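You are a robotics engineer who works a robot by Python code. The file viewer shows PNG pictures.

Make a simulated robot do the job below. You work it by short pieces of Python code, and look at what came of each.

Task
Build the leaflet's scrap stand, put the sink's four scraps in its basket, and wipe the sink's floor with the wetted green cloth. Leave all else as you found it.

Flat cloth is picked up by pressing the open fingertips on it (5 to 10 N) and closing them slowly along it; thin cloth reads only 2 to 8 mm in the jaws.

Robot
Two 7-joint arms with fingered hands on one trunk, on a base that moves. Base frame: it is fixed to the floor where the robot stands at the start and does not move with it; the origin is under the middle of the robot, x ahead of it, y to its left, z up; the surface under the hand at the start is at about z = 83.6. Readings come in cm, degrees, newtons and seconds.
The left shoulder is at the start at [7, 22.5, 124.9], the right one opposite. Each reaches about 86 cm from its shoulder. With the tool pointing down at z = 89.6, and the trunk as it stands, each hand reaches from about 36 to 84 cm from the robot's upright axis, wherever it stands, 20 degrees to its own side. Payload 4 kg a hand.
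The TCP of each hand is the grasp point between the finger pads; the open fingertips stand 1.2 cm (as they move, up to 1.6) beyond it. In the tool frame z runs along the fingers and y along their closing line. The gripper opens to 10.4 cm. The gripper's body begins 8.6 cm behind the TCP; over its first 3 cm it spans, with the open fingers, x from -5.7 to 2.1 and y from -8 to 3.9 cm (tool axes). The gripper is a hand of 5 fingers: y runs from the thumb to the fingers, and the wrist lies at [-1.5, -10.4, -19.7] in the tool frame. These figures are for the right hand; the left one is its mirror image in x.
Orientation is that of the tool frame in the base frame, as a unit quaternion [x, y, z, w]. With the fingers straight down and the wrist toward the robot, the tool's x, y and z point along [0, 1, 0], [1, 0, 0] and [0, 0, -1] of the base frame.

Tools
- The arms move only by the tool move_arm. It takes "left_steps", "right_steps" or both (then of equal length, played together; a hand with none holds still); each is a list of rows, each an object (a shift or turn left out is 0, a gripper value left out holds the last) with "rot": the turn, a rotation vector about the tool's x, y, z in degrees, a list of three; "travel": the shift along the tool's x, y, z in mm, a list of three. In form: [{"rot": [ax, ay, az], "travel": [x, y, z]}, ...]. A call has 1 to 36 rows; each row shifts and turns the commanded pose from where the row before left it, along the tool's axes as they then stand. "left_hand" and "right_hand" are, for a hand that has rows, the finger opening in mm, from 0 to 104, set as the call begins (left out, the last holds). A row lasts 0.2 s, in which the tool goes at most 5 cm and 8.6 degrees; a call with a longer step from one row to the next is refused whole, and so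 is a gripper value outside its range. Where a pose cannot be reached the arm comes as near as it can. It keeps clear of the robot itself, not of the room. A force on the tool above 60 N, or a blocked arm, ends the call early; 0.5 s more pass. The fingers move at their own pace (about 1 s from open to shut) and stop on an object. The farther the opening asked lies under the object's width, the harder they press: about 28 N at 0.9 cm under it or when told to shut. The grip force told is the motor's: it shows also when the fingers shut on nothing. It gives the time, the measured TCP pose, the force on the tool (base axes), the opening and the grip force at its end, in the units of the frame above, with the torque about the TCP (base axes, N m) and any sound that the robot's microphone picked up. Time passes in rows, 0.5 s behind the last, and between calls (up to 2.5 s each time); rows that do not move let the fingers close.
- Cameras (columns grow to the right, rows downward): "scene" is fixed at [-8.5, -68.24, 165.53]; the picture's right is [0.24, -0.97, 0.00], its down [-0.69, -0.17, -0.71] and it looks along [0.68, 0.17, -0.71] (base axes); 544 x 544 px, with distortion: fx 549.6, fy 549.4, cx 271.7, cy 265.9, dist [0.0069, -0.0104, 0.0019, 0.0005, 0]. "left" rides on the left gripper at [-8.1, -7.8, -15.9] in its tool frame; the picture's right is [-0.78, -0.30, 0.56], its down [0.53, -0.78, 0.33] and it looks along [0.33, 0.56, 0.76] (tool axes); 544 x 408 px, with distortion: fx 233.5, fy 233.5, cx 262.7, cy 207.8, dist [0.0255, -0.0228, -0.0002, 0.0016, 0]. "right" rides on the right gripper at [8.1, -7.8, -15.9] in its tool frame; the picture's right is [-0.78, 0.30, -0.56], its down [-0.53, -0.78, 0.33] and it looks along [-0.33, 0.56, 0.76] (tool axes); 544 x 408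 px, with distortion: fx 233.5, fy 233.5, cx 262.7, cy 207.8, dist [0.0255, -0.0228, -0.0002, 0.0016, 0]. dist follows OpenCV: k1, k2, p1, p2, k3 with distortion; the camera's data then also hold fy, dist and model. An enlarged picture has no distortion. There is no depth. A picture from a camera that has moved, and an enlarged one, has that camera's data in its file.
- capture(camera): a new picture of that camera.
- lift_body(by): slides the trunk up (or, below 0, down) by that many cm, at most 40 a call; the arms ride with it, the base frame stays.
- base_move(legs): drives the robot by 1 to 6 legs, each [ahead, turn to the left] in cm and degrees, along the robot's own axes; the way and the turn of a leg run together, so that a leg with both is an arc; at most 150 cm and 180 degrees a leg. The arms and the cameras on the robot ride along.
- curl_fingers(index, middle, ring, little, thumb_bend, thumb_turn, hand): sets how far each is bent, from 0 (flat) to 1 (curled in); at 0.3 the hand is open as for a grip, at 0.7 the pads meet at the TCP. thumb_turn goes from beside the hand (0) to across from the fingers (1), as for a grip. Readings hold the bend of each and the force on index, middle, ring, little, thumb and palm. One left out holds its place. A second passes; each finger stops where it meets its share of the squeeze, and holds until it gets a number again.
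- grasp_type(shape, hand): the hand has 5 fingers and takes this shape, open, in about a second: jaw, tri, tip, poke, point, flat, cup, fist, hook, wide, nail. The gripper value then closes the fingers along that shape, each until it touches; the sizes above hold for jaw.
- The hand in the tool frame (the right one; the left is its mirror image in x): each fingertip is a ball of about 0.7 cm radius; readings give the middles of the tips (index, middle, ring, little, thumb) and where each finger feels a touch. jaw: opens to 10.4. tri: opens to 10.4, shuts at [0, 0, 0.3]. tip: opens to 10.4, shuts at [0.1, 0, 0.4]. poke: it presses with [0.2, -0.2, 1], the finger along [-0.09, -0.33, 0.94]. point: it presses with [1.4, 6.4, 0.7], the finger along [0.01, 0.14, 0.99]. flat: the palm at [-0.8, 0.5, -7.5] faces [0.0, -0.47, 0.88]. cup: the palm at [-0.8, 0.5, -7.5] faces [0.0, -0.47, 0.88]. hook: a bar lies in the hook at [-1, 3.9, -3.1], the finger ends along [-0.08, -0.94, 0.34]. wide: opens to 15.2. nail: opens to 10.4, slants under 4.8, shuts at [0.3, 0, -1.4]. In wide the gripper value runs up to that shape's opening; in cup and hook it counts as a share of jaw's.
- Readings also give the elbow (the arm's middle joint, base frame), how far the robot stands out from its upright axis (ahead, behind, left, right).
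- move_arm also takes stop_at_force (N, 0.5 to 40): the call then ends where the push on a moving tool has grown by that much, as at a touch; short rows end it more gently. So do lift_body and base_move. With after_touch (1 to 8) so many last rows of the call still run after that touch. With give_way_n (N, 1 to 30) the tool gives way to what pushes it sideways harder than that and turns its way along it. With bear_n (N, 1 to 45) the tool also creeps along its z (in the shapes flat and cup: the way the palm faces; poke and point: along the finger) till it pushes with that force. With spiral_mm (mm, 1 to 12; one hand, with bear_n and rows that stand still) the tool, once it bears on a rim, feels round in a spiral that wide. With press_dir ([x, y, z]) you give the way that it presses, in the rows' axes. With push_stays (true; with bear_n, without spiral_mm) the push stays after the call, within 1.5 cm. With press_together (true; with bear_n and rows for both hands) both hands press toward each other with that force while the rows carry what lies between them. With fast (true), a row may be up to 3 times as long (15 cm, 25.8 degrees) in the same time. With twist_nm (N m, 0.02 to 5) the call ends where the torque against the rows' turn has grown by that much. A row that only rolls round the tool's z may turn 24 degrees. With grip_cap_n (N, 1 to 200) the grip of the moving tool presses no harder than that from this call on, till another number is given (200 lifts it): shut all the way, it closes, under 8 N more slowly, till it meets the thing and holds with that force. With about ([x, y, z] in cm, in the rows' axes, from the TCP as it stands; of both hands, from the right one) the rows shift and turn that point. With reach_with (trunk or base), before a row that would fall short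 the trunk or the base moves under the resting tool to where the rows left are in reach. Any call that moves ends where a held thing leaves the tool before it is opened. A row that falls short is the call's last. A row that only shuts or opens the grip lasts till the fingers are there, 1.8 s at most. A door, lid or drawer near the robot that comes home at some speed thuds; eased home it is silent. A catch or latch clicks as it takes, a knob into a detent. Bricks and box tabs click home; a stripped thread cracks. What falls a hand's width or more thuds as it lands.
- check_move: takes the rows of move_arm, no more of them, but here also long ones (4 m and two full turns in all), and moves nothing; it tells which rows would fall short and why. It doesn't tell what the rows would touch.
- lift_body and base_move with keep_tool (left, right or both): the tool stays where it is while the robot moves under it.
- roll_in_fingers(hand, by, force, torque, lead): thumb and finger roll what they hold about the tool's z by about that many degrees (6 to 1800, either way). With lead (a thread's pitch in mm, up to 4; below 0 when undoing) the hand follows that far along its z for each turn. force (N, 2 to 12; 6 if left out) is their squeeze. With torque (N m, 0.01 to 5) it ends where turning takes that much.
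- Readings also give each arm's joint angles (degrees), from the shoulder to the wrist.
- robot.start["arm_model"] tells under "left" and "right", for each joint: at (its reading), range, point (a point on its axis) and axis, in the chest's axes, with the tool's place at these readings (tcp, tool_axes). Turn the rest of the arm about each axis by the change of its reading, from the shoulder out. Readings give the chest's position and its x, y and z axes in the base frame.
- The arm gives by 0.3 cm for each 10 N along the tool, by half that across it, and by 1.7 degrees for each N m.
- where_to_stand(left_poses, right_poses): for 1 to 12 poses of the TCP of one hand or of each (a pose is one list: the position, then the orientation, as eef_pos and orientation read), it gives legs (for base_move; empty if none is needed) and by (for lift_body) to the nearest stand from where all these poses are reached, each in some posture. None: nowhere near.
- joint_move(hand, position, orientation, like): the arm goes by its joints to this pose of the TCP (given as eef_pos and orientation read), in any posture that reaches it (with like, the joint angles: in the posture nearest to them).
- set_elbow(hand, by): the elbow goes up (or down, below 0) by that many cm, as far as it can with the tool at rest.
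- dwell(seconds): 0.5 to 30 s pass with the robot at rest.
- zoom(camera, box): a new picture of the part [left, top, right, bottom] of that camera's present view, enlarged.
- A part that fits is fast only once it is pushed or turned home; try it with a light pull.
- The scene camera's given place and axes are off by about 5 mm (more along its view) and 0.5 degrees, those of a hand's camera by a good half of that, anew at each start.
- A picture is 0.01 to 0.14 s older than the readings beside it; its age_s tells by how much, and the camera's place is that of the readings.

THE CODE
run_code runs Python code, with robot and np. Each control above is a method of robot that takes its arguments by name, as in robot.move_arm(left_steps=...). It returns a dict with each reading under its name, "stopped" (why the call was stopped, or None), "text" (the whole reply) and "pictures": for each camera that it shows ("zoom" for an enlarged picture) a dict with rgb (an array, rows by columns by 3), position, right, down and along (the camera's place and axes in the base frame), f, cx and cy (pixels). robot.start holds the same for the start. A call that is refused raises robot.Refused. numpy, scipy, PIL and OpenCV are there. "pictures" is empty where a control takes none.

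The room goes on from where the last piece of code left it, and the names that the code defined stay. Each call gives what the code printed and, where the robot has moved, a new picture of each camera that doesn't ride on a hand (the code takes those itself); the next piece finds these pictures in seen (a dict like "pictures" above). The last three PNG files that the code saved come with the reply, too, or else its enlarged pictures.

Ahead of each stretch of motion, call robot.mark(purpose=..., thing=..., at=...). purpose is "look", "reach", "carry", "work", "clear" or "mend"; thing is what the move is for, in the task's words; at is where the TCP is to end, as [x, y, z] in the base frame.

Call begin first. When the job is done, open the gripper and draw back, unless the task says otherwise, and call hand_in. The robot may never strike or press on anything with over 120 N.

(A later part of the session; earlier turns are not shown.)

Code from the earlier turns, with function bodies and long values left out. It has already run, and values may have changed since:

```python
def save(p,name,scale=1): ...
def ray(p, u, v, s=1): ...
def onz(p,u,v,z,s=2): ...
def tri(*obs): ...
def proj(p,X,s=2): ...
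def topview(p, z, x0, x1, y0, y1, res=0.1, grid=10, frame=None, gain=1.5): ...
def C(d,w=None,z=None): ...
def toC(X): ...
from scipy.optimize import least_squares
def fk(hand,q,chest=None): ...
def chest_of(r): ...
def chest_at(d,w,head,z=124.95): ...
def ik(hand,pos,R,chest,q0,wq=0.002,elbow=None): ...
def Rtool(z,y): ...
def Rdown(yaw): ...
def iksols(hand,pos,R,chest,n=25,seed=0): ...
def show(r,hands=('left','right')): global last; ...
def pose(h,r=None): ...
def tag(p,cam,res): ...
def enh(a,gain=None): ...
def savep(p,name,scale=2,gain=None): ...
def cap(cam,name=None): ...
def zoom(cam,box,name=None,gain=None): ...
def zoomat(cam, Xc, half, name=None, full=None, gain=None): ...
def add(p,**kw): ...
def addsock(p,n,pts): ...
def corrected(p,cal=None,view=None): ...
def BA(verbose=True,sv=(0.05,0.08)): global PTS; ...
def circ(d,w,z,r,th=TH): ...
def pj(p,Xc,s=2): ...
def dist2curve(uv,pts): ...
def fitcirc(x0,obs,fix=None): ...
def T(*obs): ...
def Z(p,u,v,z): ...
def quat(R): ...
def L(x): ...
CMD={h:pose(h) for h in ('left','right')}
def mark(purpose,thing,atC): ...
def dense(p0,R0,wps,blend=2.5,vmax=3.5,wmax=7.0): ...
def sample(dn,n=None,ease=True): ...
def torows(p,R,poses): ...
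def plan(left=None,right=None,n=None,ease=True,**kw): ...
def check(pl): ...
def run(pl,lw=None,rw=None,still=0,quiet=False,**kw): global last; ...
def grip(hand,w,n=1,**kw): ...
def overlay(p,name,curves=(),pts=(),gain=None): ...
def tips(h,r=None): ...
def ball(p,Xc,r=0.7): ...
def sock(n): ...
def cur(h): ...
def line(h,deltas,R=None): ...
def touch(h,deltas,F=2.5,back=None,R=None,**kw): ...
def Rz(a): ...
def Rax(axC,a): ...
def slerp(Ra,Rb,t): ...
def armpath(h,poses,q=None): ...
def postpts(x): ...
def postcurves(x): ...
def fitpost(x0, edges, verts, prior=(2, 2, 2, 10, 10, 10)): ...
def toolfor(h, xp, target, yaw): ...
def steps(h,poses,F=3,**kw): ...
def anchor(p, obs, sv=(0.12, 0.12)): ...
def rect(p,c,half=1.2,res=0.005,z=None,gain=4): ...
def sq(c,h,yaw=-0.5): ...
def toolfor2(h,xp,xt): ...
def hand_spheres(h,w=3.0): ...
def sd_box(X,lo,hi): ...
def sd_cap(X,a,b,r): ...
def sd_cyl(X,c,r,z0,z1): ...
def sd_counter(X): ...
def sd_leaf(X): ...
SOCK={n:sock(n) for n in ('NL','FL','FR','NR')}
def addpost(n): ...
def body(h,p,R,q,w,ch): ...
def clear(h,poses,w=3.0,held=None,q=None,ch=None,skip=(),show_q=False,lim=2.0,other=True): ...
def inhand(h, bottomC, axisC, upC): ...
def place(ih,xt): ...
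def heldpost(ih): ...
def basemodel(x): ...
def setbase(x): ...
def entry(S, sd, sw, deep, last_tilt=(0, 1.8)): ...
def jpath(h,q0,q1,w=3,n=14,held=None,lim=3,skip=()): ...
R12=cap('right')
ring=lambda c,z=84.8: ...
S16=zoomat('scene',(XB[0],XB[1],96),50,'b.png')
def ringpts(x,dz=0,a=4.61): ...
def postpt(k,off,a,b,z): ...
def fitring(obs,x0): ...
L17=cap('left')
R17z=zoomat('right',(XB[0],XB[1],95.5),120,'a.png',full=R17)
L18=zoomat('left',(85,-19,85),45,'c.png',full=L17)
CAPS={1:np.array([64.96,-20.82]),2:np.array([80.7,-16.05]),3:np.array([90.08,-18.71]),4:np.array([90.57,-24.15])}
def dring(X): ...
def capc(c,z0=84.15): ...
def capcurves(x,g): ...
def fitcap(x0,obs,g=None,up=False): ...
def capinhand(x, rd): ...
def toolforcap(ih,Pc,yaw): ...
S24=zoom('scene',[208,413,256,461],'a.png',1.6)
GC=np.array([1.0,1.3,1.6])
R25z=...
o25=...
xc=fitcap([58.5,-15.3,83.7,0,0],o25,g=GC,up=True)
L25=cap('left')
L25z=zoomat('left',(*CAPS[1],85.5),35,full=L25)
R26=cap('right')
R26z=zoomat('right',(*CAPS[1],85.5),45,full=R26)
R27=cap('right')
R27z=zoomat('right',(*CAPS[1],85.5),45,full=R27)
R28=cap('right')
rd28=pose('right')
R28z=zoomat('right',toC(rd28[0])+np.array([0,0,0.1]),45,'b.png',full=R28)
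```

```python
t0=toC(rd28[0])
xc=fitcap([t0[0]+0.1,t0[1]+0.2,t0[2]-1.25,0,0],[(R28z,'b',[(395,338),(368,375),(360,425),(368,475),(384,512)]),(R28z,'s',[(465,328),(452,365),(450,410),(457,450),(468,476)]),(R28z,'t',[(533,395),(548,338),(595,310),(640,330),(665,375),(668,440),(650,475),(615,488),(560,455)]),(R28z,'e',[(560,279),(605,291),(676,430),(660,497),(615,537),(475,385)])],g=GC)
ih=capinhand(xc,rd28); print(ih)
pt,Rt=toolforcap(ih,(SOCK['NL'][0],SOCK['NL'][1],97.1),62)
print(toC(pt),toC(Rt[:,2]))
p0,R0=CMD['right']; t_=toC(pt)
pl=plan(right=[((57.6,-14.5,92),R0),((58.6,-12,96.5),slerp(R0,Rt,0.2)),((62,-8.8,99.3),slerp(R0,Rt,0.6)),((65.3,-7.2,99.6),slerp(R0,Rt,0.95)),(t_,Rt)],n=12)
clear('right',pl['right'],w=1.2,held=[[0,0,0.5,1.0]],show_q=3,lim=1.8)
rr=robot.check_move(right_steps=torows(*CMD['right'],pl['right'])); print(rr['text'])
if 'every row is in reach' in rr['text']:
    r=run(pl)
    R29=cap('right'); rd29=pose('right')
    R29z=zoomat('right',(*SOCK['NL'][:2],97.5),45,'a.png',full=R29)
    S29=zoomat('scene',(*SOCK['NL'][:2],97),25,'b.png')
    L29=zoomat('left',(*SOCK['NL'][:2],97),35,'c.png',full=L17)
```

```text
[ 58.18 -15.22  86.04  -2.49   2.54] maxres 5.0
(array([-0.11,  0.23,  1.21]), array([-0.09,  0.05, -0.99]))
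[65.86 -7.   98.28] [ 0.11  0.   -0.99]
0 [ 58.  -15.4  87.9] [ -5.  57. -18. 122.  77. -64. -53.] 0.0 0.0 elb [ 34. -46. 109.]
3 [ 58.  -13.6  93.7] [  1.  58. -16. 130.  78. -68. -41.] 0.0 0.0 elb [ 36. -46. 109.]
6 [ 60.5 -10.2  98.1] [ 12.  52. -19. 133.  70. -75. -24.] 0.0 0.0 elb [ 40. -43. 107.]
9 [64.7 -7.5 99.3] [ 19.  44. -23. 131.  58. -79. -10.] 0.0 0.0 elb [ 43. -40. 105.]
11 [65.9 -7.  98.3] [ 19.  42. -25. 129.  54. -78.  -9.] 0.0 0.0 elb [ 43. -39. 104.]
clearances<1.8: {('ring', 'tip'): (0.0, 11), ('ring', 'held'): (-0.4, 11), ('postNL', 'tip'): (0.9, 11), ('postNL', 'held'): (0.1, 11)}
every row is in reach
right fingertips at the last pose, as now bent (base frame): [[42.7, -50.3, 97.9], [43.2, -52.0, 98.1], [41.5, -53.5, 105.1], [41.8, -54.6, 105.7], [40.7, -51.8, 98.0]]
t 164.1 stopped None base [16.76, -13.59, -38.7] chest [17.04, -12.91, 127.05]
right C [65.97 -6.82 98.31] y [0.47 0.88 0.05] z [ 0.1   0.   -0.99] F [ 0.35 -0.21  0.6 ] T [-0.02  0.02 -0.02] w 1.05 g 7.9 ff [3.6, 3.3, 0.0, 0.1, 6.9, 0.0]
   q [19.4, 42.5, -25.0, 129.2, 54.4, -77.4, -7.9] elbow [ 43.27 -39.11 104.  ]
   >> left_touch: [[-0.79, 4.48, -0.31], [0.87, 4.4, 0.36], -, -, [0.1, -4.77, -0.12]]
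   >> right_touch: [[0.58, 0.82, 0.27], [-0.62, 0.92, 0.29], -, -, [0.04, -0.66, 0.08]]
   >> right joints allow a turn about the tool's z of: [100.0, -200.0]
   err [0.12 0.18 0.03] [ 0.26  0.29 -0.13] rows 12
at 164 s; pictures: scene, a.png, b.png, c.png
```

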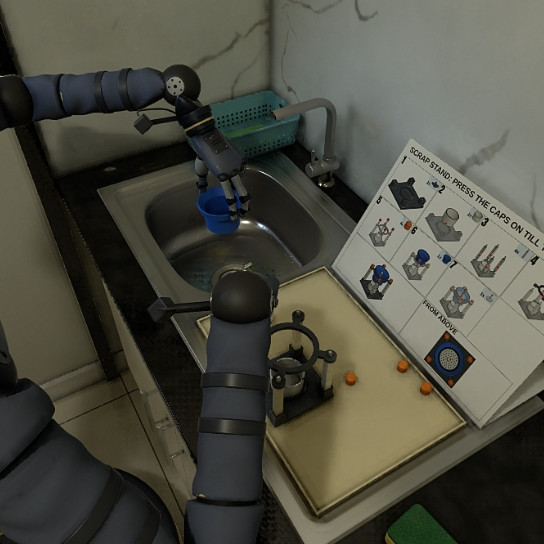

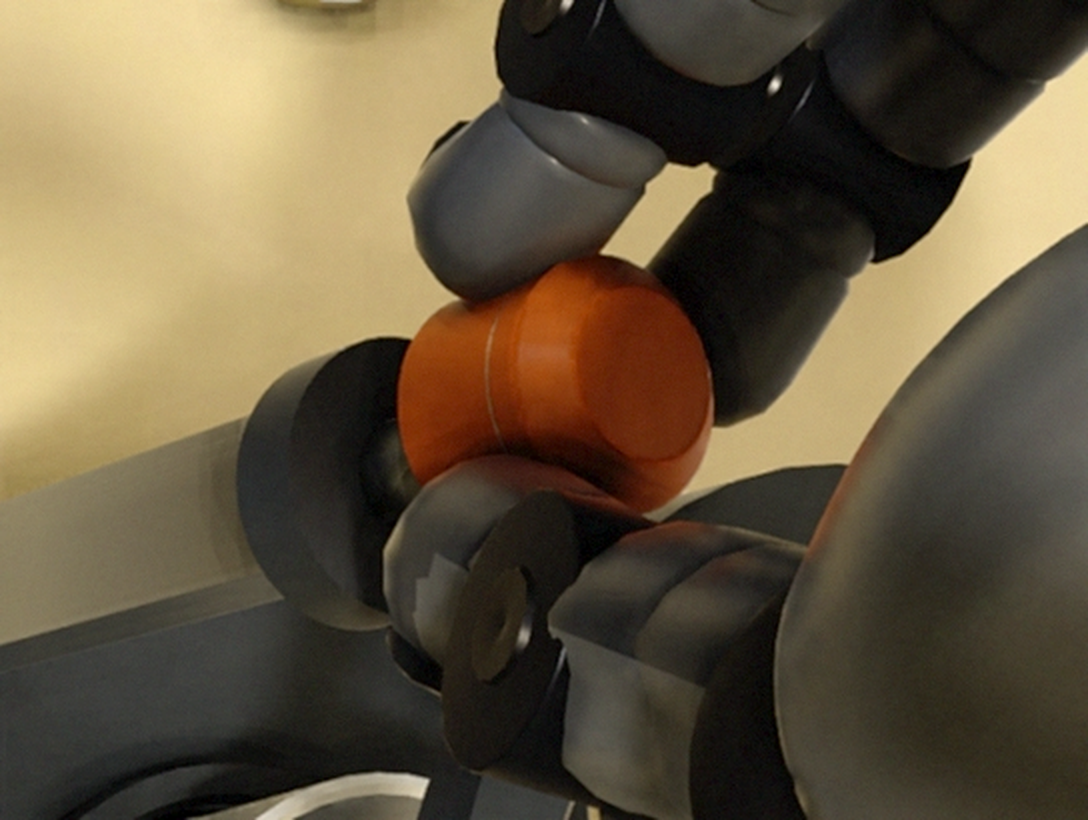

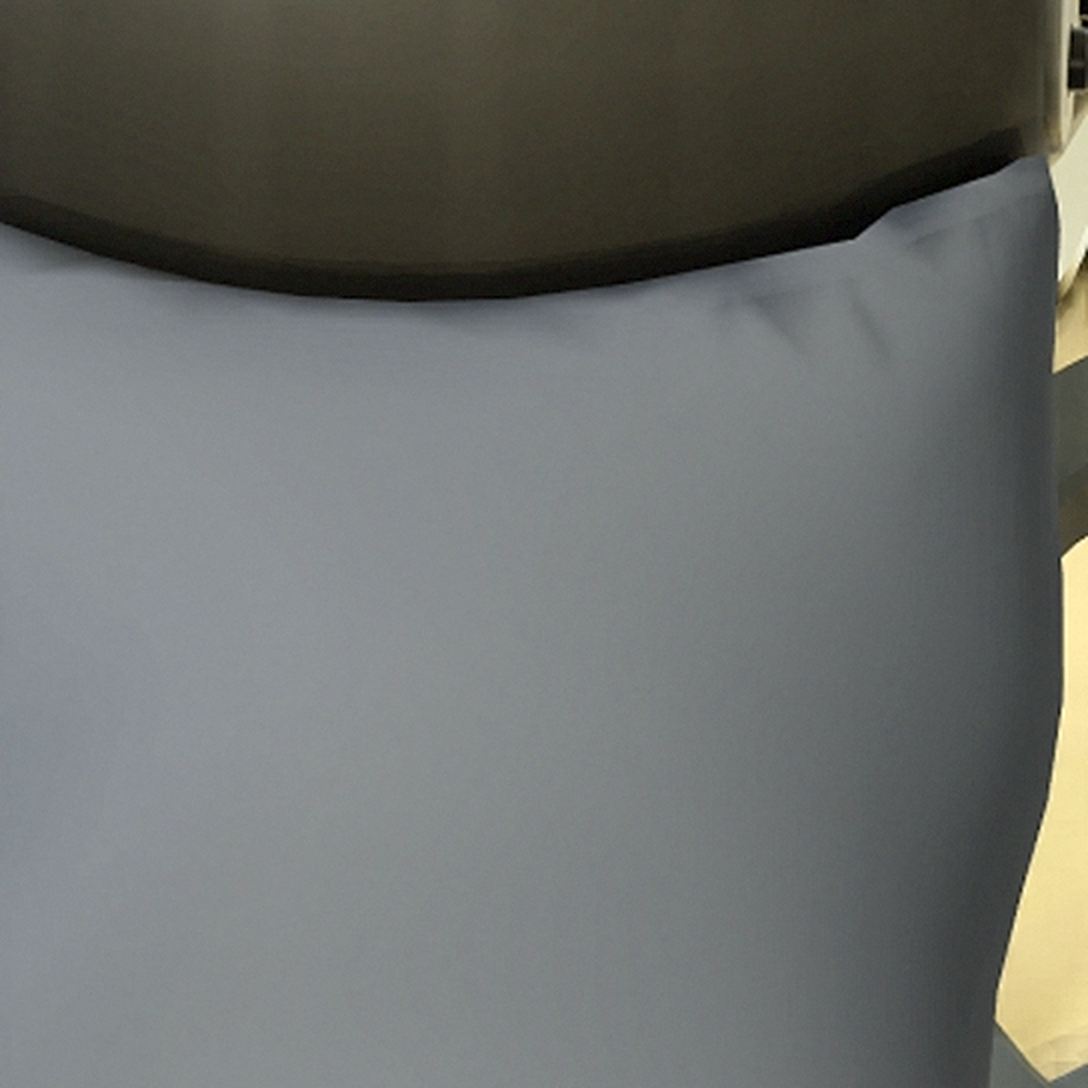

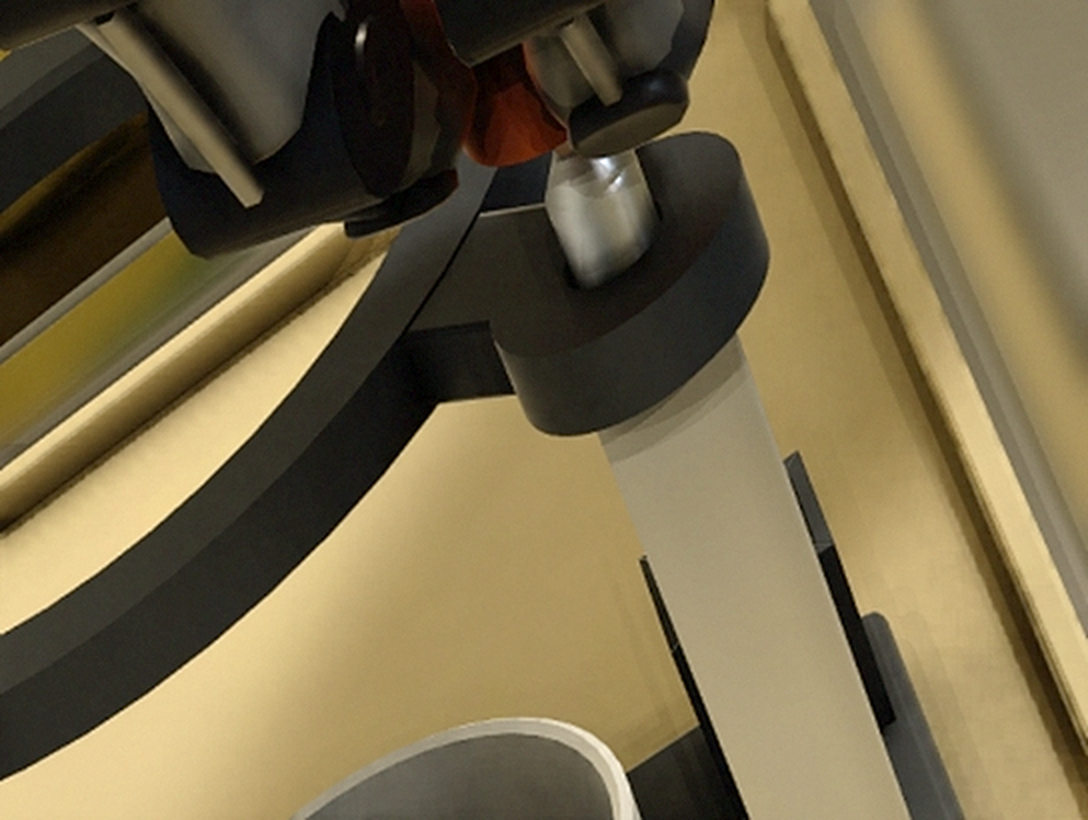

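```python
def fitrel(k,x0,obs,gc=None,RL=1.1):
    # obs: (pic, kind, pts); kinds b,s,e,t (cap) and lt,lb (lug top/bottom), pin (tip point)
    views=sorted({p['view'] for p,_,_ in obs}); c=SOCK[k]
    lug={'lt':circ(c[0],c[1],95.48,RL),'lb':circ(c[0],c[1],94.88,RL),'lh':circ(c[0],c[1],95.48,0.41)}
    def f(y):
        cv=capcurves(y[:5],GC); cv.update(lug); e=[]
        for p,kk,pts in obs:
            i=views.index(p['view']); o=y[5+3*i:8+3*i]
            if kk=='pin': e.append((pj(p,np.array([c[0],c[1],96.55])+o)[0]-np.array(pts[0]))/2)
            else: e.append(dist2curve(pj(p,cv[kk]+o),np.array(pts,float))/2)
        e.append(y[5:]/0.12); e.append((y[3:5]-np.array(x0[3:5]))/4)
        return np.concatenate(e)
    s=least_squares(f,np.r_[x0,np.zeros(3*len(views))]); print('cap',s.x[:5].round(2),'rel pin',(s.x[:3]-np.r_[c[:2],96.55]).round(2),dict(zip(views,s.x[5:].reshape(-1,3).round(2))),'maxres',(np.abs(s.fun).max()*2).round(1))
    return s.x[:5]
xc=fitrel('NL',[66.2,-6.85,97.1,0,0],[(R29z,'lt',[(400,338),(345,347),(300,395),(291,450),(305,520),(345,585),(385,610)]),(R29z,'lb',[(290,372),(250,415),(237,470),(250,545),(290,600),(350,627)]),
(L29,'lt',[(660,138),(700,131),(738,160),(730,205),(690,265),(620,325),(550,357),(505,345)]),(L29,'lb',[(770,255),(745,320),(690,380),(620,422),(560,436),(525,415)]),(L29,'b',[(466,148),(485,165),(520,163),(565,142)]),
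(R29z,'b',[(433,313),(406,350),(398,400),(406,450),(421,487)]),(R29z,'s',[(502,305),(490,342),(487,387),(494,427),(505,453)]),(R29z,'t',[(578,375),(590,315),(635,287),(680,308),(705,352),(708,415),(690,450),(655,462),(600,432)])])
print(tips('right'))
```

```text
cap [65.99 -6.67 96.9   1.05  0.71] rel pin [-0.2   0.17  0.35] {'left164.1': array([-0.04, -0.26, -0.03]), 'right164.1': array([0.23, 0.01, 0.08])} maxres 12.5
[[ 65.73  -5.36  97.95]
 [ 67.4   -6.2   97.97]
 [ 67.32  -8.5  105.07]
 [ 68.23  -9.02 105.72]
 [ 65.42  -7.91  97.99]]
at 164 s; pictures: none, as the robot has not moved
```

```python
print(fitcirc([66.1,-16,97.9,1.1],[(S16,[(353,795),(375,748),(485,745),(507,800),(480,848),(430,866),(375,845)])],fix={2:97.9}), fitcirc([75.3,-16,97.9,1.1],[(S16,[(1000,457),(1060,485),(1075,525),(1050,572),(1000,584),(945,563),(926,520)])],fix={2:97.9}))
ob=[(R29z,'lt',[(400,338),(345,347),(300,395),(291,450),(305,520),(345,585),(385,610)]),(R29z,'lb',[(290,372),(250,415),(237,470),(250,545),(290,600),(350,627)]),
(L29,'lt',[(660,138),(700,131),(738,160),(730,205),(690,265),(620,325),(550,357),(505,345)]),(L29,'lb',[(770,255),(745,320),(690,380),(620,422),(560,436),(525,415)]),(L29,'b',[(466,148),(485,165),(520,163),(565,142)]),
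(R29z,'b',[(433,313),(406,350),(398,400),(406,450),(421,487)]),(R29z,'s',[(502,305),(490,342),(487,387),(494,427),(505,453)]),(R29z,'t',[(578,375),(590,315),(635,287),(680,308),(705,352),(708,415),(690,450),(655,462),(600,432)])]
for RL in (1.0,1.05): xc=fitrel('NL',[66.2,-6.85,97.1,0,0],ob,RL=RL)
c=SOCK['NL']; cvs=list(capcurves([c[0],c[1],97.1,0,0],GC).values())+[circ(c[0],c[1],95.48,1.05),circ(c[0],c[1],94.88,1.05)]
overlay(R29z,'a.png',cvs,[(c[0],c[1],96.55)]); overlay(L29,'b.png',cvs,[(c[0],c[1],96.55)])
```

```text
(array([ 66.01, -15.92,  97.9 ,   1.06]), np.float64(2.7761440761669975)) (array([ 75.2 , -16.06,  97.9 ,   1.07]), np.float64(2.5238278715511324))
cap [66.03 -6.71 96.94  0.09  1.32] rel pin [-0.16  0.13  0.39] {'left164.1': array([-0.06,  0.43,  0.31]), 'right164.1': array([-0.02, -0.03,  0.29])} maxres 8.6
cap [66.01 -6.69 96.92  0.62  1.02] rel pin [-0.18  0.15  0.37] {'left164.1': array([-0.05,  0.07,  0.13]), 'right164.1': array([ 0.11, -0.01,  0.18])} maxres 7.9
at 164 s; pictures: a.png, b.png
```

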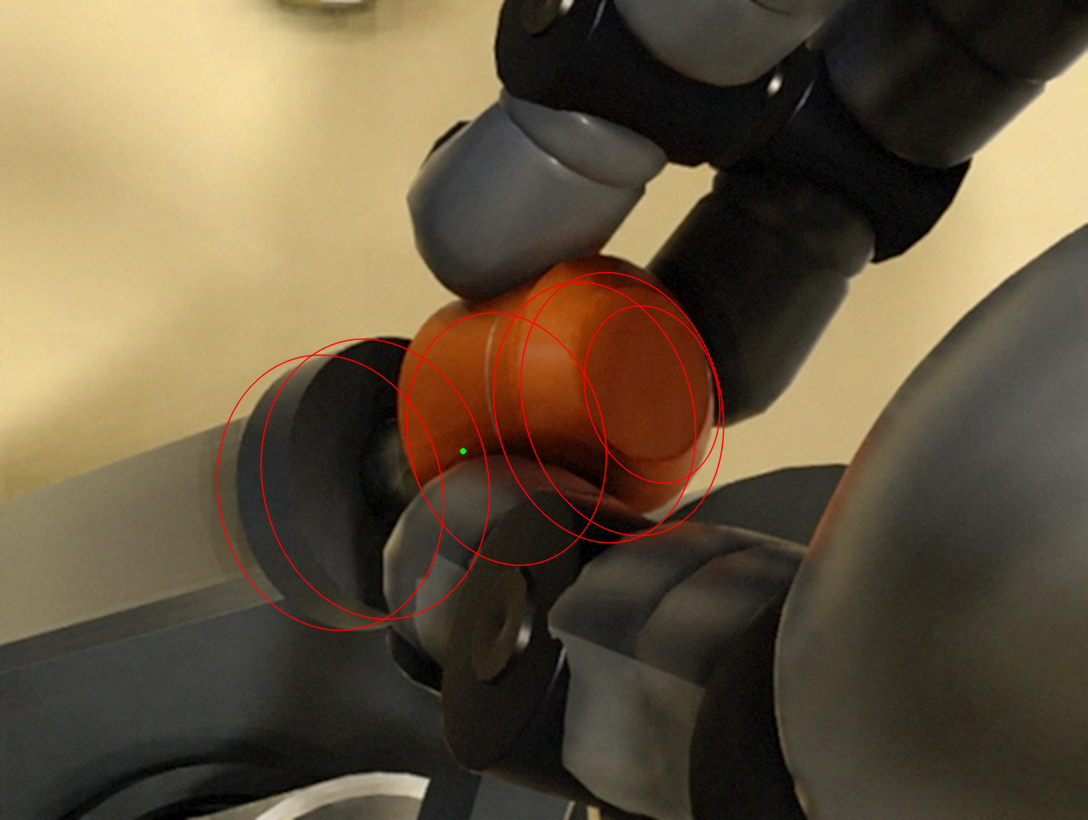

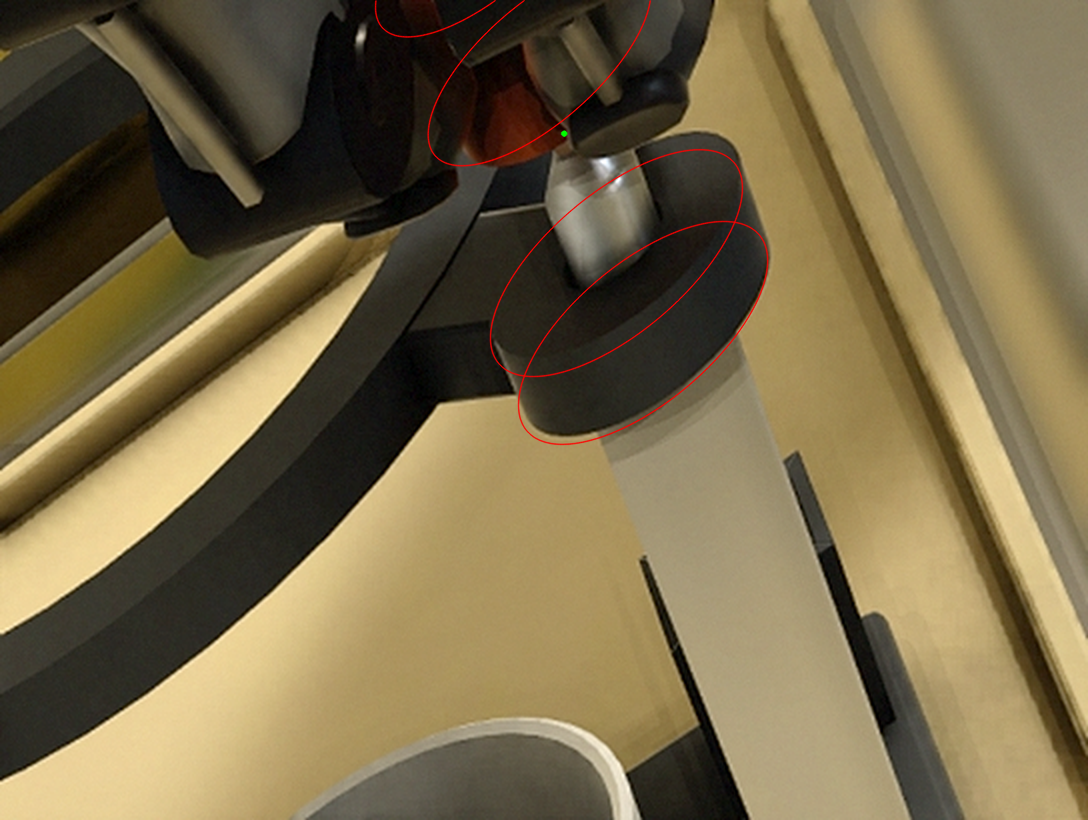

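```python
def fitrel(k,x0,obs,RL=1.06):
    views=sorted({p['view'] for p,_,_ in obs}); c=SOCK[k]
    lug={'lt':circ(c[0],c[1],95.62,RL),'lb':circ(c[0],c[1],94.92,RL),'lh':circ(c[0],c[1],95.62,0.41)}
    def f(y):
        cv=capcurves(y[:5],GC); cv.update(lug); e=[]
        for p,kk,pts in obs:
            i=views.index(p['view']); o=y[5+3*i:8+3*i]
            if kk=='pin': e.append((pj(p,np.array([c[0],c[1],96.55])+o)[0]-np.array(pts[0]))/2)
            else: e.append(dist2curve(pj(p,cv[kk]+o),np.array(pts,float))/2)
        e.append(y[5:]/0.12); e.append((y[3:5]-np.array(x0[3:5]))/4)
        return np.concatenate(e)
    s=least_squares(f,np.r_[x0,np.zeros(3*len(views))]); print('cap',s.x[:5].round(2),'rel pin',(s.x[:3]-np.r_[c[:2],96.55]).round(2),dict(zip(views,s.x[5:].reshape(-1,3).round(2))),'maxres',(np.abs(s.fun).max()*2).round(1))
    return s.x[:5]
xc=fitrel('NL',[66.2,-6.85,97.1,0,0],ob)
dx=SOCK['NL'][0]-xc[0]; dy=SOCK['NL'][1]-xc[1]
r=touch('right',[(dx,dy,-0.2),(0,0,-0.25),(0,0,-0.25),(0,0,-0.25),(0,0,-0.25),(0,0,-0.25),(0,0,-0.2)],F=3)
R30=cap('right')
R30z=zoomat('right',(*SOCK['NL'][:2],96.5),45,'a.png',full=R30)
L30=zoomat('left',(*SOCK['NL'][:2],97),35,'c.png',full=L17)
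```

```text
cap [66.   -6.68 97.02  0.77  0.89] rel pin [-0.19  0.16  0.47] {'left164.1': array([-0.04, -0.18, -0.1 ]), 'right164.1': array([ 0.15, -0.  ,  0.04])} maxres 5.8
t 166.5 stopped stopped in row 7 (right hand): the force on the tool changed by as much as was asked; the commanded pose now lies on the row's line, as far along as the tool got base [16.76, -13.59, -38.7] chest [17.05, -12.89, 127.04]
right C [66.18 -6.98 96.79] y [0.47 0.88 0.05] z [ 0.1   0.01 -0.99] F [-0.64 -0.07  0.  ] T [-0.01  0.01 -0.01] w 1.08 g 8.4 ff [5.3, 6.2, 0.0, 0.0, 7.9, 0.0]
   q [17.8, 42.7, -25.5, 127.9, 53.5, -75.1, -9.5] elbow [ 42.71 -39.07 103.97]
   >> left_touch: [[-0.68, 4.37, -0.37], [0.76, 4.3, 0.31], -, -, [0.1, -4.66, -0.21]]
   >> right_touch: [[0.44, 0.8, 0.16], [-0.44, 0.95, 0.29], -, -, [-0.1, -0.76, 0.23]]
   >> right joints allow a turn about the tool's z of: [110.0, -200.0]
   >> heard: snap
   >> stopped in row 7 (right hand): the force on the tool changed by as much as was asked; the commanded pose now lies on the row's line, as far along as the tool got
   cmd [66.04 -7.16 96.79]
at 166 s; pictures: scene, a.png, c.png
```

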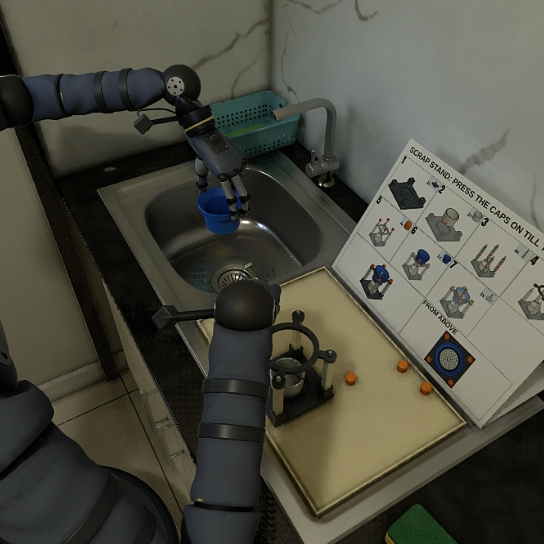

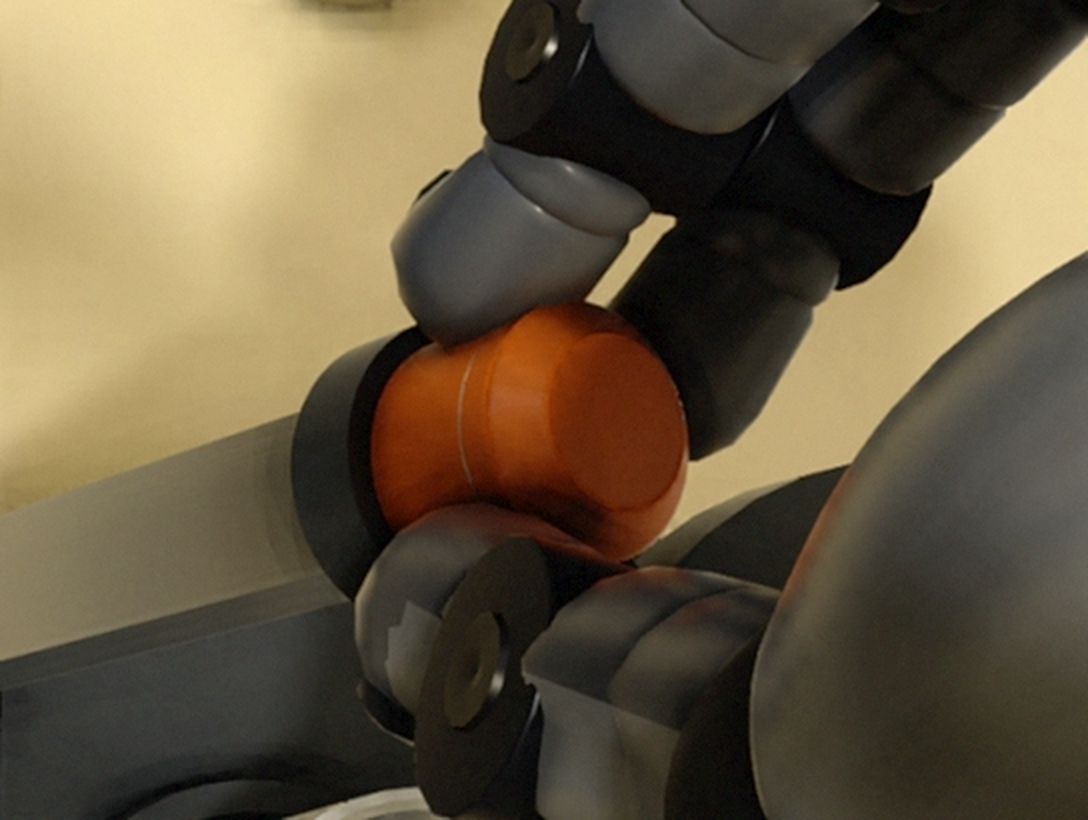

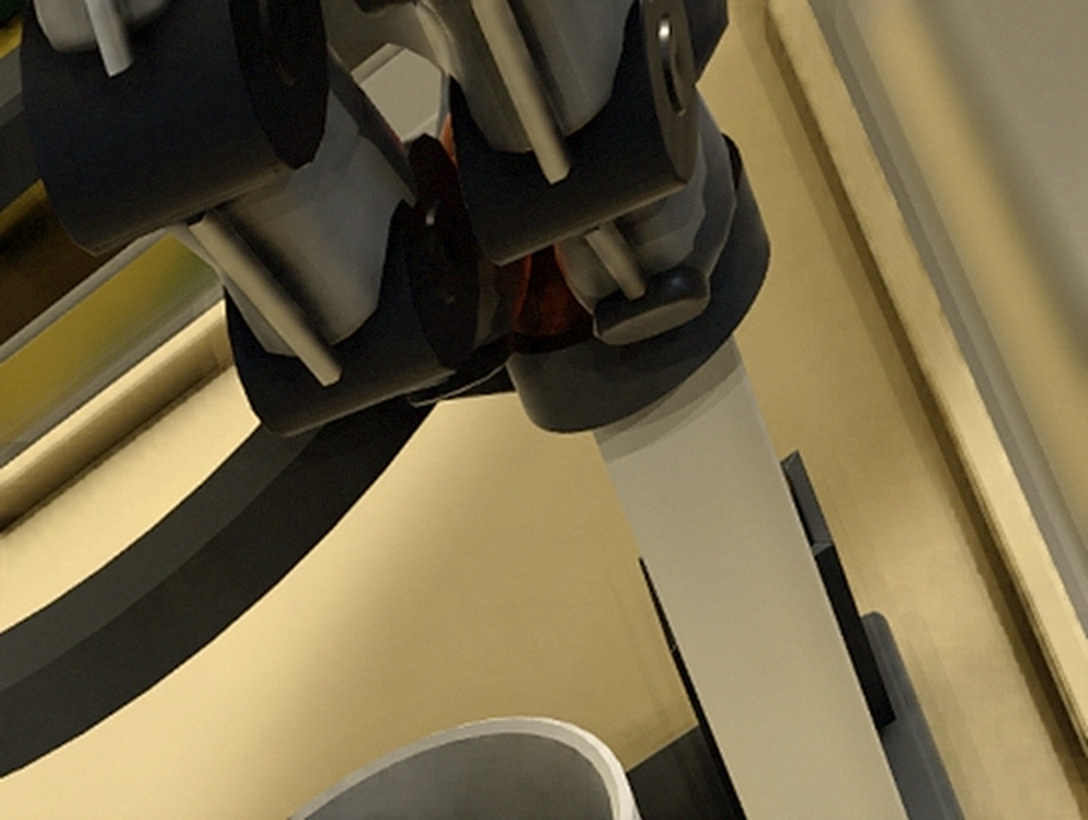

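```python
p0,R0=CMD['right']
CAPS[2]=Z(L18,721,336,85.75)[:2]; print(CAPS[2],PTS['cap2'],T((R12,236,470),(L18,721,336)),T((R17z,567,271),(L18,721,336)))
for yw in (65,80):
    R2_=Rdown(yw); G2=np.r_[80.7,-16.1,0]-0.15*toC(R2_[:,1])
    pl=plan(right=[(toC(p0)+np.array([0,0,2.6]),R0),((71,-10,100.4),slerp(R0,R2_,0.4)),((79,-15,100),slerp(R0,R2_,0.9)),((82,-16.2,96),R2_),((81.5,-16.2,90),R2_),((G2[0],G2[1],87.0),R2_)],n=14)
    clear('right',pl['right']+[(C(G2[0],G2[1],85.35),R2_)],w=2.8,show_q=4,lim=3)
```

```text
[ 80.69 -16.08] [ 80.72 -16.12  85.54] (array([ 80.75, -16.08,  85.75]), [0.05, 0.05]) (array([ 80.57, -16.  ,  85.72]), [0.12, 0.12])
0 [66.1 -7.2 97.6] [ 19.  43. -25. 128.  54. -76.  -9.] 0.0 0.0 elb [ 43. -39. 104.]
4 [ 73.3 -11.5 100.3] [ 30.  43. -22. 112.  68. -81. -21.] 0.0 0.0 elb [ 47. -39. 107.]
8 [ 81.2 -15.9  97. ] [ 38.  39. -24.  88.  72. -80. -39.] 0.0 0.0 elb [ 50. -37. 108.]
12 [ 80.8 -16.2  87.6] [ 31.  37. -25.  80.  70. -71. -48.] 0.0 0.0 elb [ 48. -36. 105.]
14 [ 80.6 -16.2  85.4] [ 30.  36. -26.  78.  70. -69. -50.] 0.0 0.0 elb [ 48. -35. 104.]
clearances<3: {('postNL', 'tip'): (0.7, 0), ('postNL', 'fing'): (2.3, 0), ('postNL', 'thumb'): (2.9, 0), ('ring', 'tip'): (0.0, 0), ('ring', 'fing'): (1.4, 0), ('ring', 'thumb'): (2.0, 0), ('postFR', 'tip'): (2.4, 6), ('counter', 'tip'): (0.1, 14), ('postFR', 'thumb'): (2.7, 13), ('postFR', 'palm'): (2.1, 14), ('ring', 'palm'): (1.7, 14), ('sockets', 'tip'): (2.9, 14), ('sockets', 'thumb'): (2.6, 14), ('ring', 'flange'): (2.2, 14), ('counter', 'fing'): (1.7, 14), ('counter', 'thumb'): (1.8, 14), ('postFR', 'flange'): (2.9, 14)}
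0 [66.1 -7.2 97.6] [ 19.  43. -25. 128.  54. -76.  -9.] 0.0 0.0 elb [ 43. -39. 104.]
4 [ 73.3 -11.5 100.3] [ 32.  43. -23. 109.  73. -82. -30.] 0.0 0.0 elb [ 48. -39. 107.]
8 [ 81.2 -15.9  97. ] [ 43.  38. -26.  80.  78. -87. -55.] 0.0 0.0 elb [ 52. -36. 109.]
12 [ 80.8 -16.2  87.6] [ 37.  35. -28.  72.  76. -79. -65.] 0.0 0.0 elb [ 50. -35. 106.]
14 [ 80.7 -16.2  85.4] [ 35.  34. -28.  69.  76. -77. -67.] 0.0 0.0 elb [ 50. -34. 105.]
clearances<3: {('postNL', 'tip'): (0.7, 0), ('postNL', 'fing'): (2.3, 0), ('postNL', 'thumb'): (2.9, 0), ('ring', 'tip'): (0.0, 0), ('ring', 'fing'): (1.4, 0), ('ring', 'thumb'): (2.0, 0), ('postFR', 'tip'): (2.5, 5), ('counter', 'tip'): (0.1, 14), ('postFR', 'palm'): (2.6, 13), ('ring', 'palm'): (2.3, 13), ('counter', 'fing'): (1.7, 14), ('counter', 'thumb'): (1.8, 14)}
at 166 s; pictures: none, as the robot has not moved
```

```python
R2_=Rdown(75); CAPS[2]=np.array([80.7,-16.08]); G2=np.r_[CAPS[2],0]-0.15*toC(R2_[:,1])
mark('clear','cap',toC(p0)+np.array([0,0,2.6]))
r=run(line('right',[(0,0,0),(0,0,0.1),(0,0,0.9),(0,0,1.6)]),rw=28)
L31=zoomat('left',(*SOCK['NL'][:2],97),35,'c.png',full=L17)
mark('reach','cap',(G2[0],G2[1],85.4))
pl=plan(right=[((71,-10,100.4),slerp(R0,R2_,0.4)),((79,-15,100),slerp(R0,R2_,0.9)),((82,-16.2,96),R2_),((81.5,-16.2,90),R2_),((G2[0],G2[1],87.0),R2_)],n=12)
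r=run(pl)
print(tips('right'))
R31=cap('right')
R31z=zoomat('right',(*CAPS[2],85.5),45,full=R31)
overlay(R31z,'a.png',list(capcurves([*CAPS[2],84.15,0,0],GC).values()),tips('right'))
S31=zoomat('scene',(*SOCK['NL'][:2],96.5),25,'b.png')
```

```text
t 168.6 stopped None base [16.76, -13.59, -38.7] chest [17.06, -12.9, 127.04]
right C [66.21 -6.96 99.31] y [0.47 0.88 0.05] z [ 0.1   0.01 -0.99] F [-0.35 -0.21 -0.1 ] T [-0.04 -0.01  0.03] w 2.78 g 0.0 ff [0.1, 0.1, 0.0, 0.0, 0.1, 0.0]
   q [21.2, 42.9, -24.7, 129.5, 55.9, -78.7, -7.3] elbow [ 43.6  -38.83 104.58]
   >> left_touch: [[-0.86, 4.41, -0.29], [0.75, 4.44, 0.35], -, -, [0.15, -4.74, -0.18]]
   >> right joints allow a turn about the tool's z of: [100.0, -200.0]
   err [ 0.17  0.2  -0.08] [ 0.28  0.17 -0.13] rows 4
t 171.4 stopped None base [16.76, -13.59, -38.7] chest [17.05, -12.9, 127.05]
right C [ 80.81 -16.04  86.87] y [0.27 0.96 0.  ] z [-0.  0. -1.] F [-1.13 -1.41 -0.4 ] T [ 0.01 -0.01  0.01] w 2.78 g 0.0 ff [0.1, 0.0, 0.1, 0.1, 0.0, 0.0]
   q [34.5, 35.7, -27.8, 74.3, 75.3, -74.6, -59.0] elbow [ 50.03 -35.23 105.34]
   >> left_touch: [[-0.76, 4.54, -0.41], [0.79, 4.37, 0.33], -, -, [0.05, -4.7, -0.32]]
   >> right joints allow a turn about the tool's z of: [250.0, -110.0]
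   err [ 0.15  0.19 -0.13] [ 0.16  0.28 -0.41] rows 12
[[ 80.59 -13.81  86.57]
 [ 82.22 -14.23  86.43]
 [ 83.15 -17.46  92.47]
 [ 84.1  -17.73  93.05]
 [ 80.22 -18.18  86.65]]
at 171 s; pictures: scene, c.png, a.png, b.png
```

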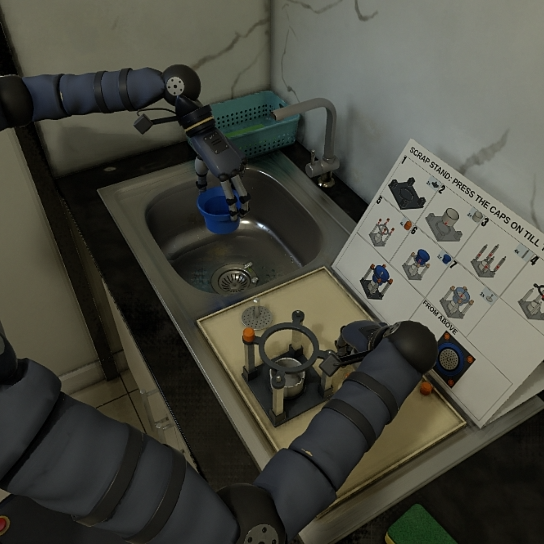

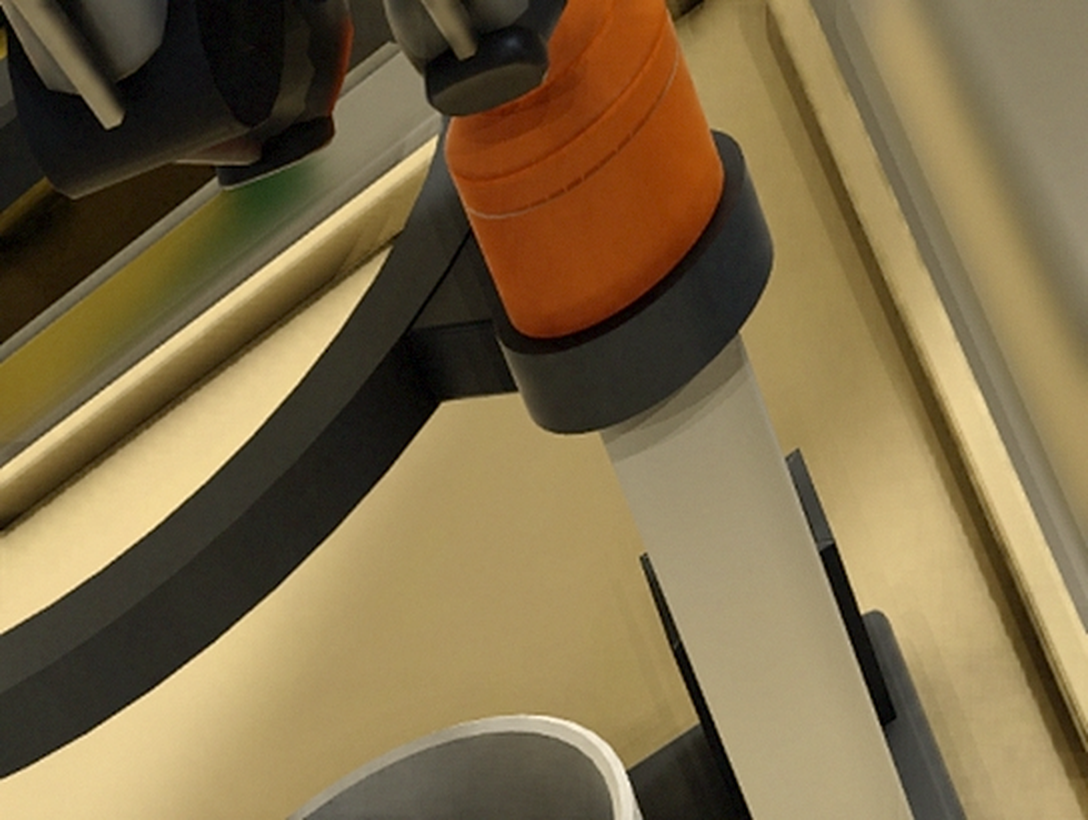

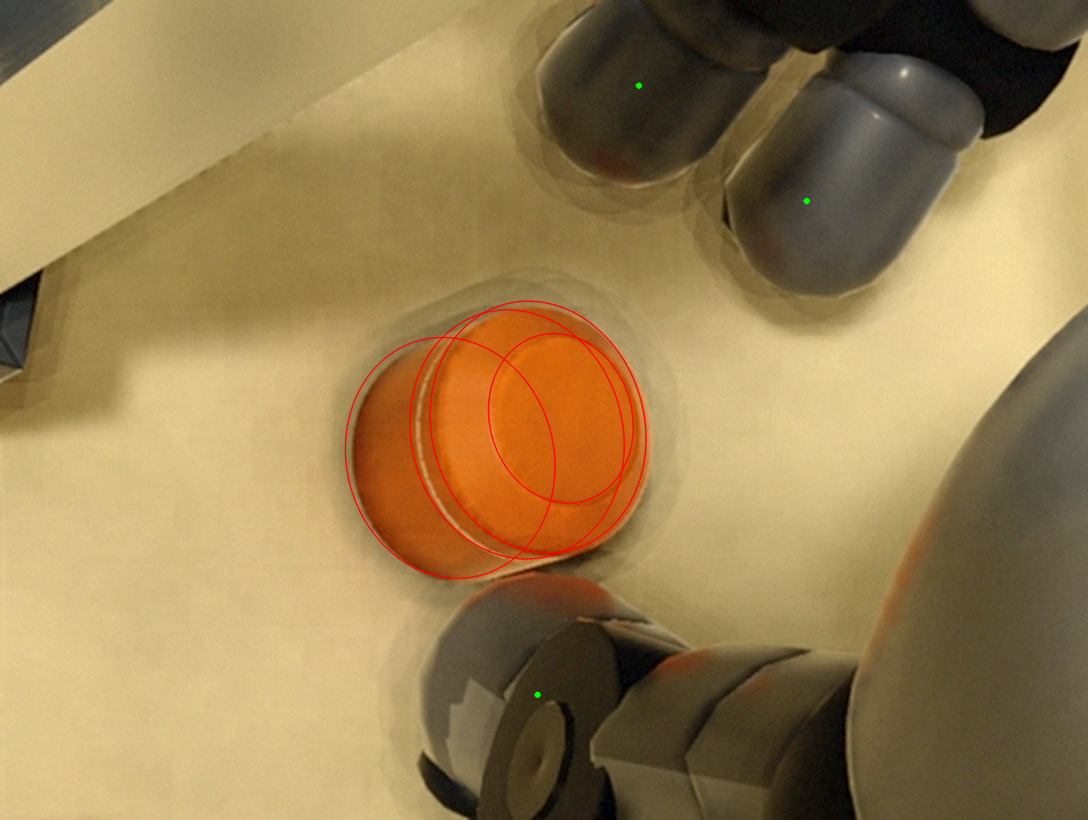

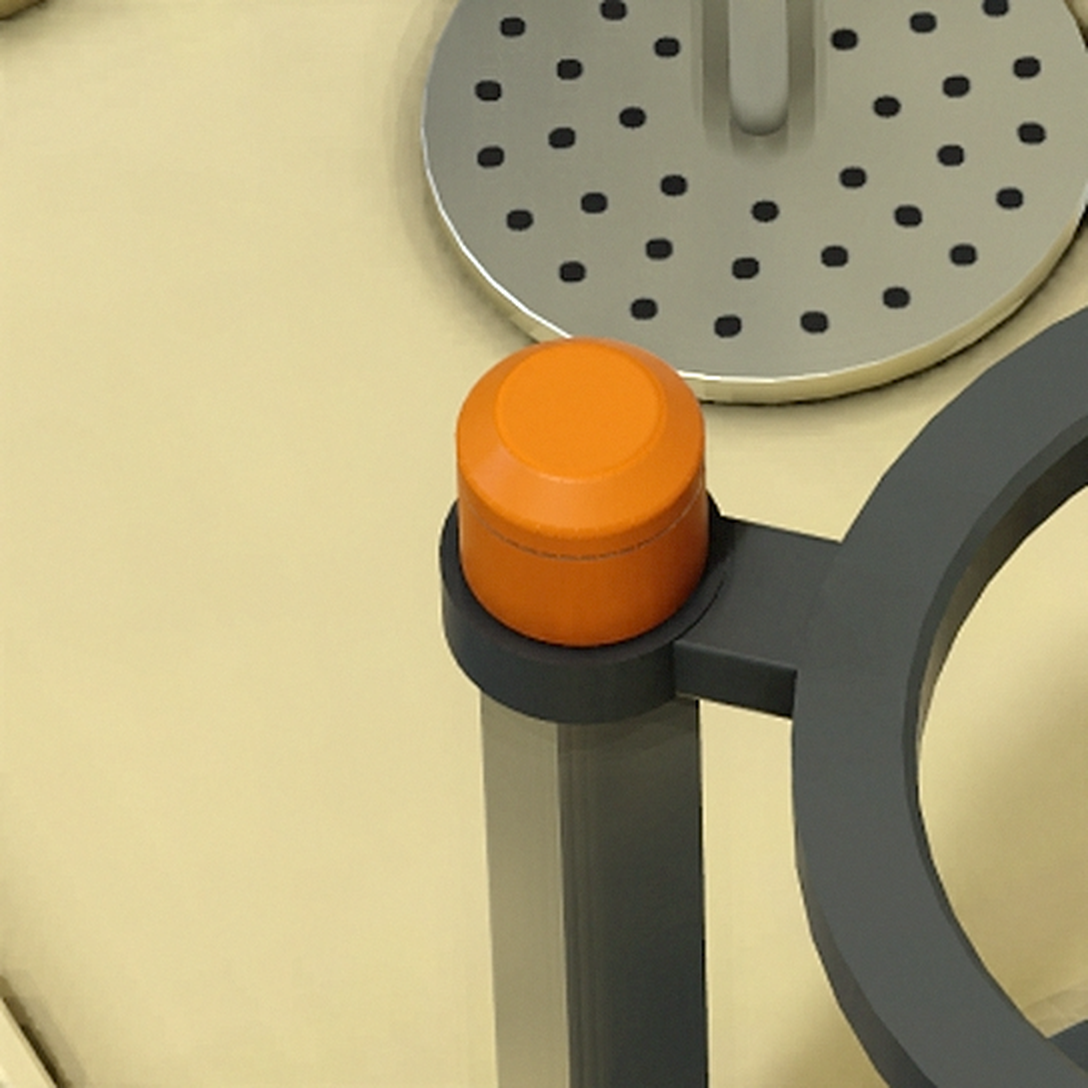

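```python
r=touch('right',[(-0.1,-0.18,-0.6),(0,0,-0.5),(0,0,-0.3),(0,0,-0.2),(0,0,-0.2)],F=2.0,back=(0,0,0.12))
print(tips('right'))
r=grip('right',0,n=4,grip_cap_n=8)
print(tips('right'))
mark('carry','cap',(SOCK['FL'][0],SOCK['FL'][1],96.8))
r=run(line('right',[(0,0,0.3),(0.1,0,0.6),(0.2,0,1.0)]))
R32=cap('right'); rd32=pose('right')
R32z=zoomat('right',toC(rd32[0])+np.array([0,0,0.1]),45,'b.png',full=R32)
```

```text
t 173.3 stopped stopped in row 6 (right hand): the force on the tool changed by as much as was asked; the commanded pose now lies on the row's line, as far along as the tool got base [16.76, -13.59, -38.7] chest [17.04, -12.89, 127.04]
right C [ 80.7  -16.13  85.36] y [0.27 0.96 0.  ] z [-0.  0. -1.] F [-0.57 -0.28  0.9 ] T [-0.01 -0.01 -0.04] w 2.83 g 0.0 ff [0.0, 0.1, 0.0, 0.0, 0.7, 0.0]
   q [33.6, 35.2, -27.9, 72.6, 75.2, -73.3, -60.9] elbow [ 49.5  -35.24 105.07]
   >> left_touch: [[-0.81, 4.44, -0.42], [0.81, 4.42, 0.29], -, -, [0.14, -4.72, -0.28]]
   >> right_touch: [-, -, -, -, [0.4, -2.58, 1.11]]
   >> right joints allow a turn about the tool's z of: [240.0, -80.0]
   >> stopped in row 6 (right hand): the force on the tool changed by as much as was asked; the commanded pose now lies on the row's line, as far along as the tool got
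   cmd [ 80.56 -16.4   85.36]
[[ 80.49 -13.9   85.06]
 [ 82.11 -14.32  84.92]
 [ 83.03 -17.55  90.97]
 [ 83.98 -17.83  91.54]
 [ 80.11 -18.27  85.13]]
t 175.2 stopped None base [16.76, -13.59, -38.7] chest [17.05, -12.9, 127.05]
right C [ 80.71 -16.12  85.36] y [0.27 0.96 0.  ] z [-0.  0. -1.] F [ 0.42 -0.14  0.9 ] T [ 0.    0.01 -0.01] w 0.95 g 7.8 ff [3.7, 3.7, 0.0, 0.0, 8.0, 0.0]
   q [33.6, 35.2, -27.9, 72.6, 75.2, -73.3, -60.9] elbow [ 49.5  -35.24 105.07]
   >> left_touch: [[-0.87, 4.54, -0.42], [0.72, 4.38, 0.25], -, -, [-0.03, -4.7, -0.32]]
   >> right_touch: [[0.64, 0.83, 0.29], [-0.5, 0.91, 0.25], -, -, [0.02, -0.77, 0.3]]
   >> right joints allow a turn about the tool's z of: [240.0, -80.0]
   err [ 0.15  0.28 -0.  ] [ 0.19  0.17 -0.41] rows 4
[[ 80.21 -14.71  84.89]
 [ 81.74 -15.19  84.95]
 [ 82.94 -17.53  91.6 ]
 [ 84.06 -17.96  92.25]
 [ 80.35 -17.39  85.09]]
t 176.2 stopped None base [16.76, -13.59, -38.7] chest [17.06, -12.9, 127.04]
right C [ 80.92 -16.29  87.33] y [0.27 0.96 0.  ] z [-0.  0. -1.] F [0.49 0.35 0.1 ] T [-0.01  0.05 -0.01] w 1.07 g 7.8 ff [4.0, 3.5, 0.0, 0.1, 7.5, 0.0]
   q [34.7, 36.0, -27.6, 74.5, 75.4, -75.0, -58.9] elbow [ 49.6  -35.34 105.87]
   >> left_touch: [[-0.77, 4.56, -0.45], [0.77, 4.43, 0.27], -, -, [0.17, -4.63, -0.26]]
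   >> right_touch: [[0.61, 0.84, 0.29], [-0.43, 0.93, 0.25], -, -, [0.0, -0.68, 0.23]]
   >> right joints allow a turn about the tool's z of: [250.0, -110.0]
   err [0.06 0.11 0.07] [ 0.19  0.17 -0.41] rows 3
at 176 s; pictures: scene, b.png
```

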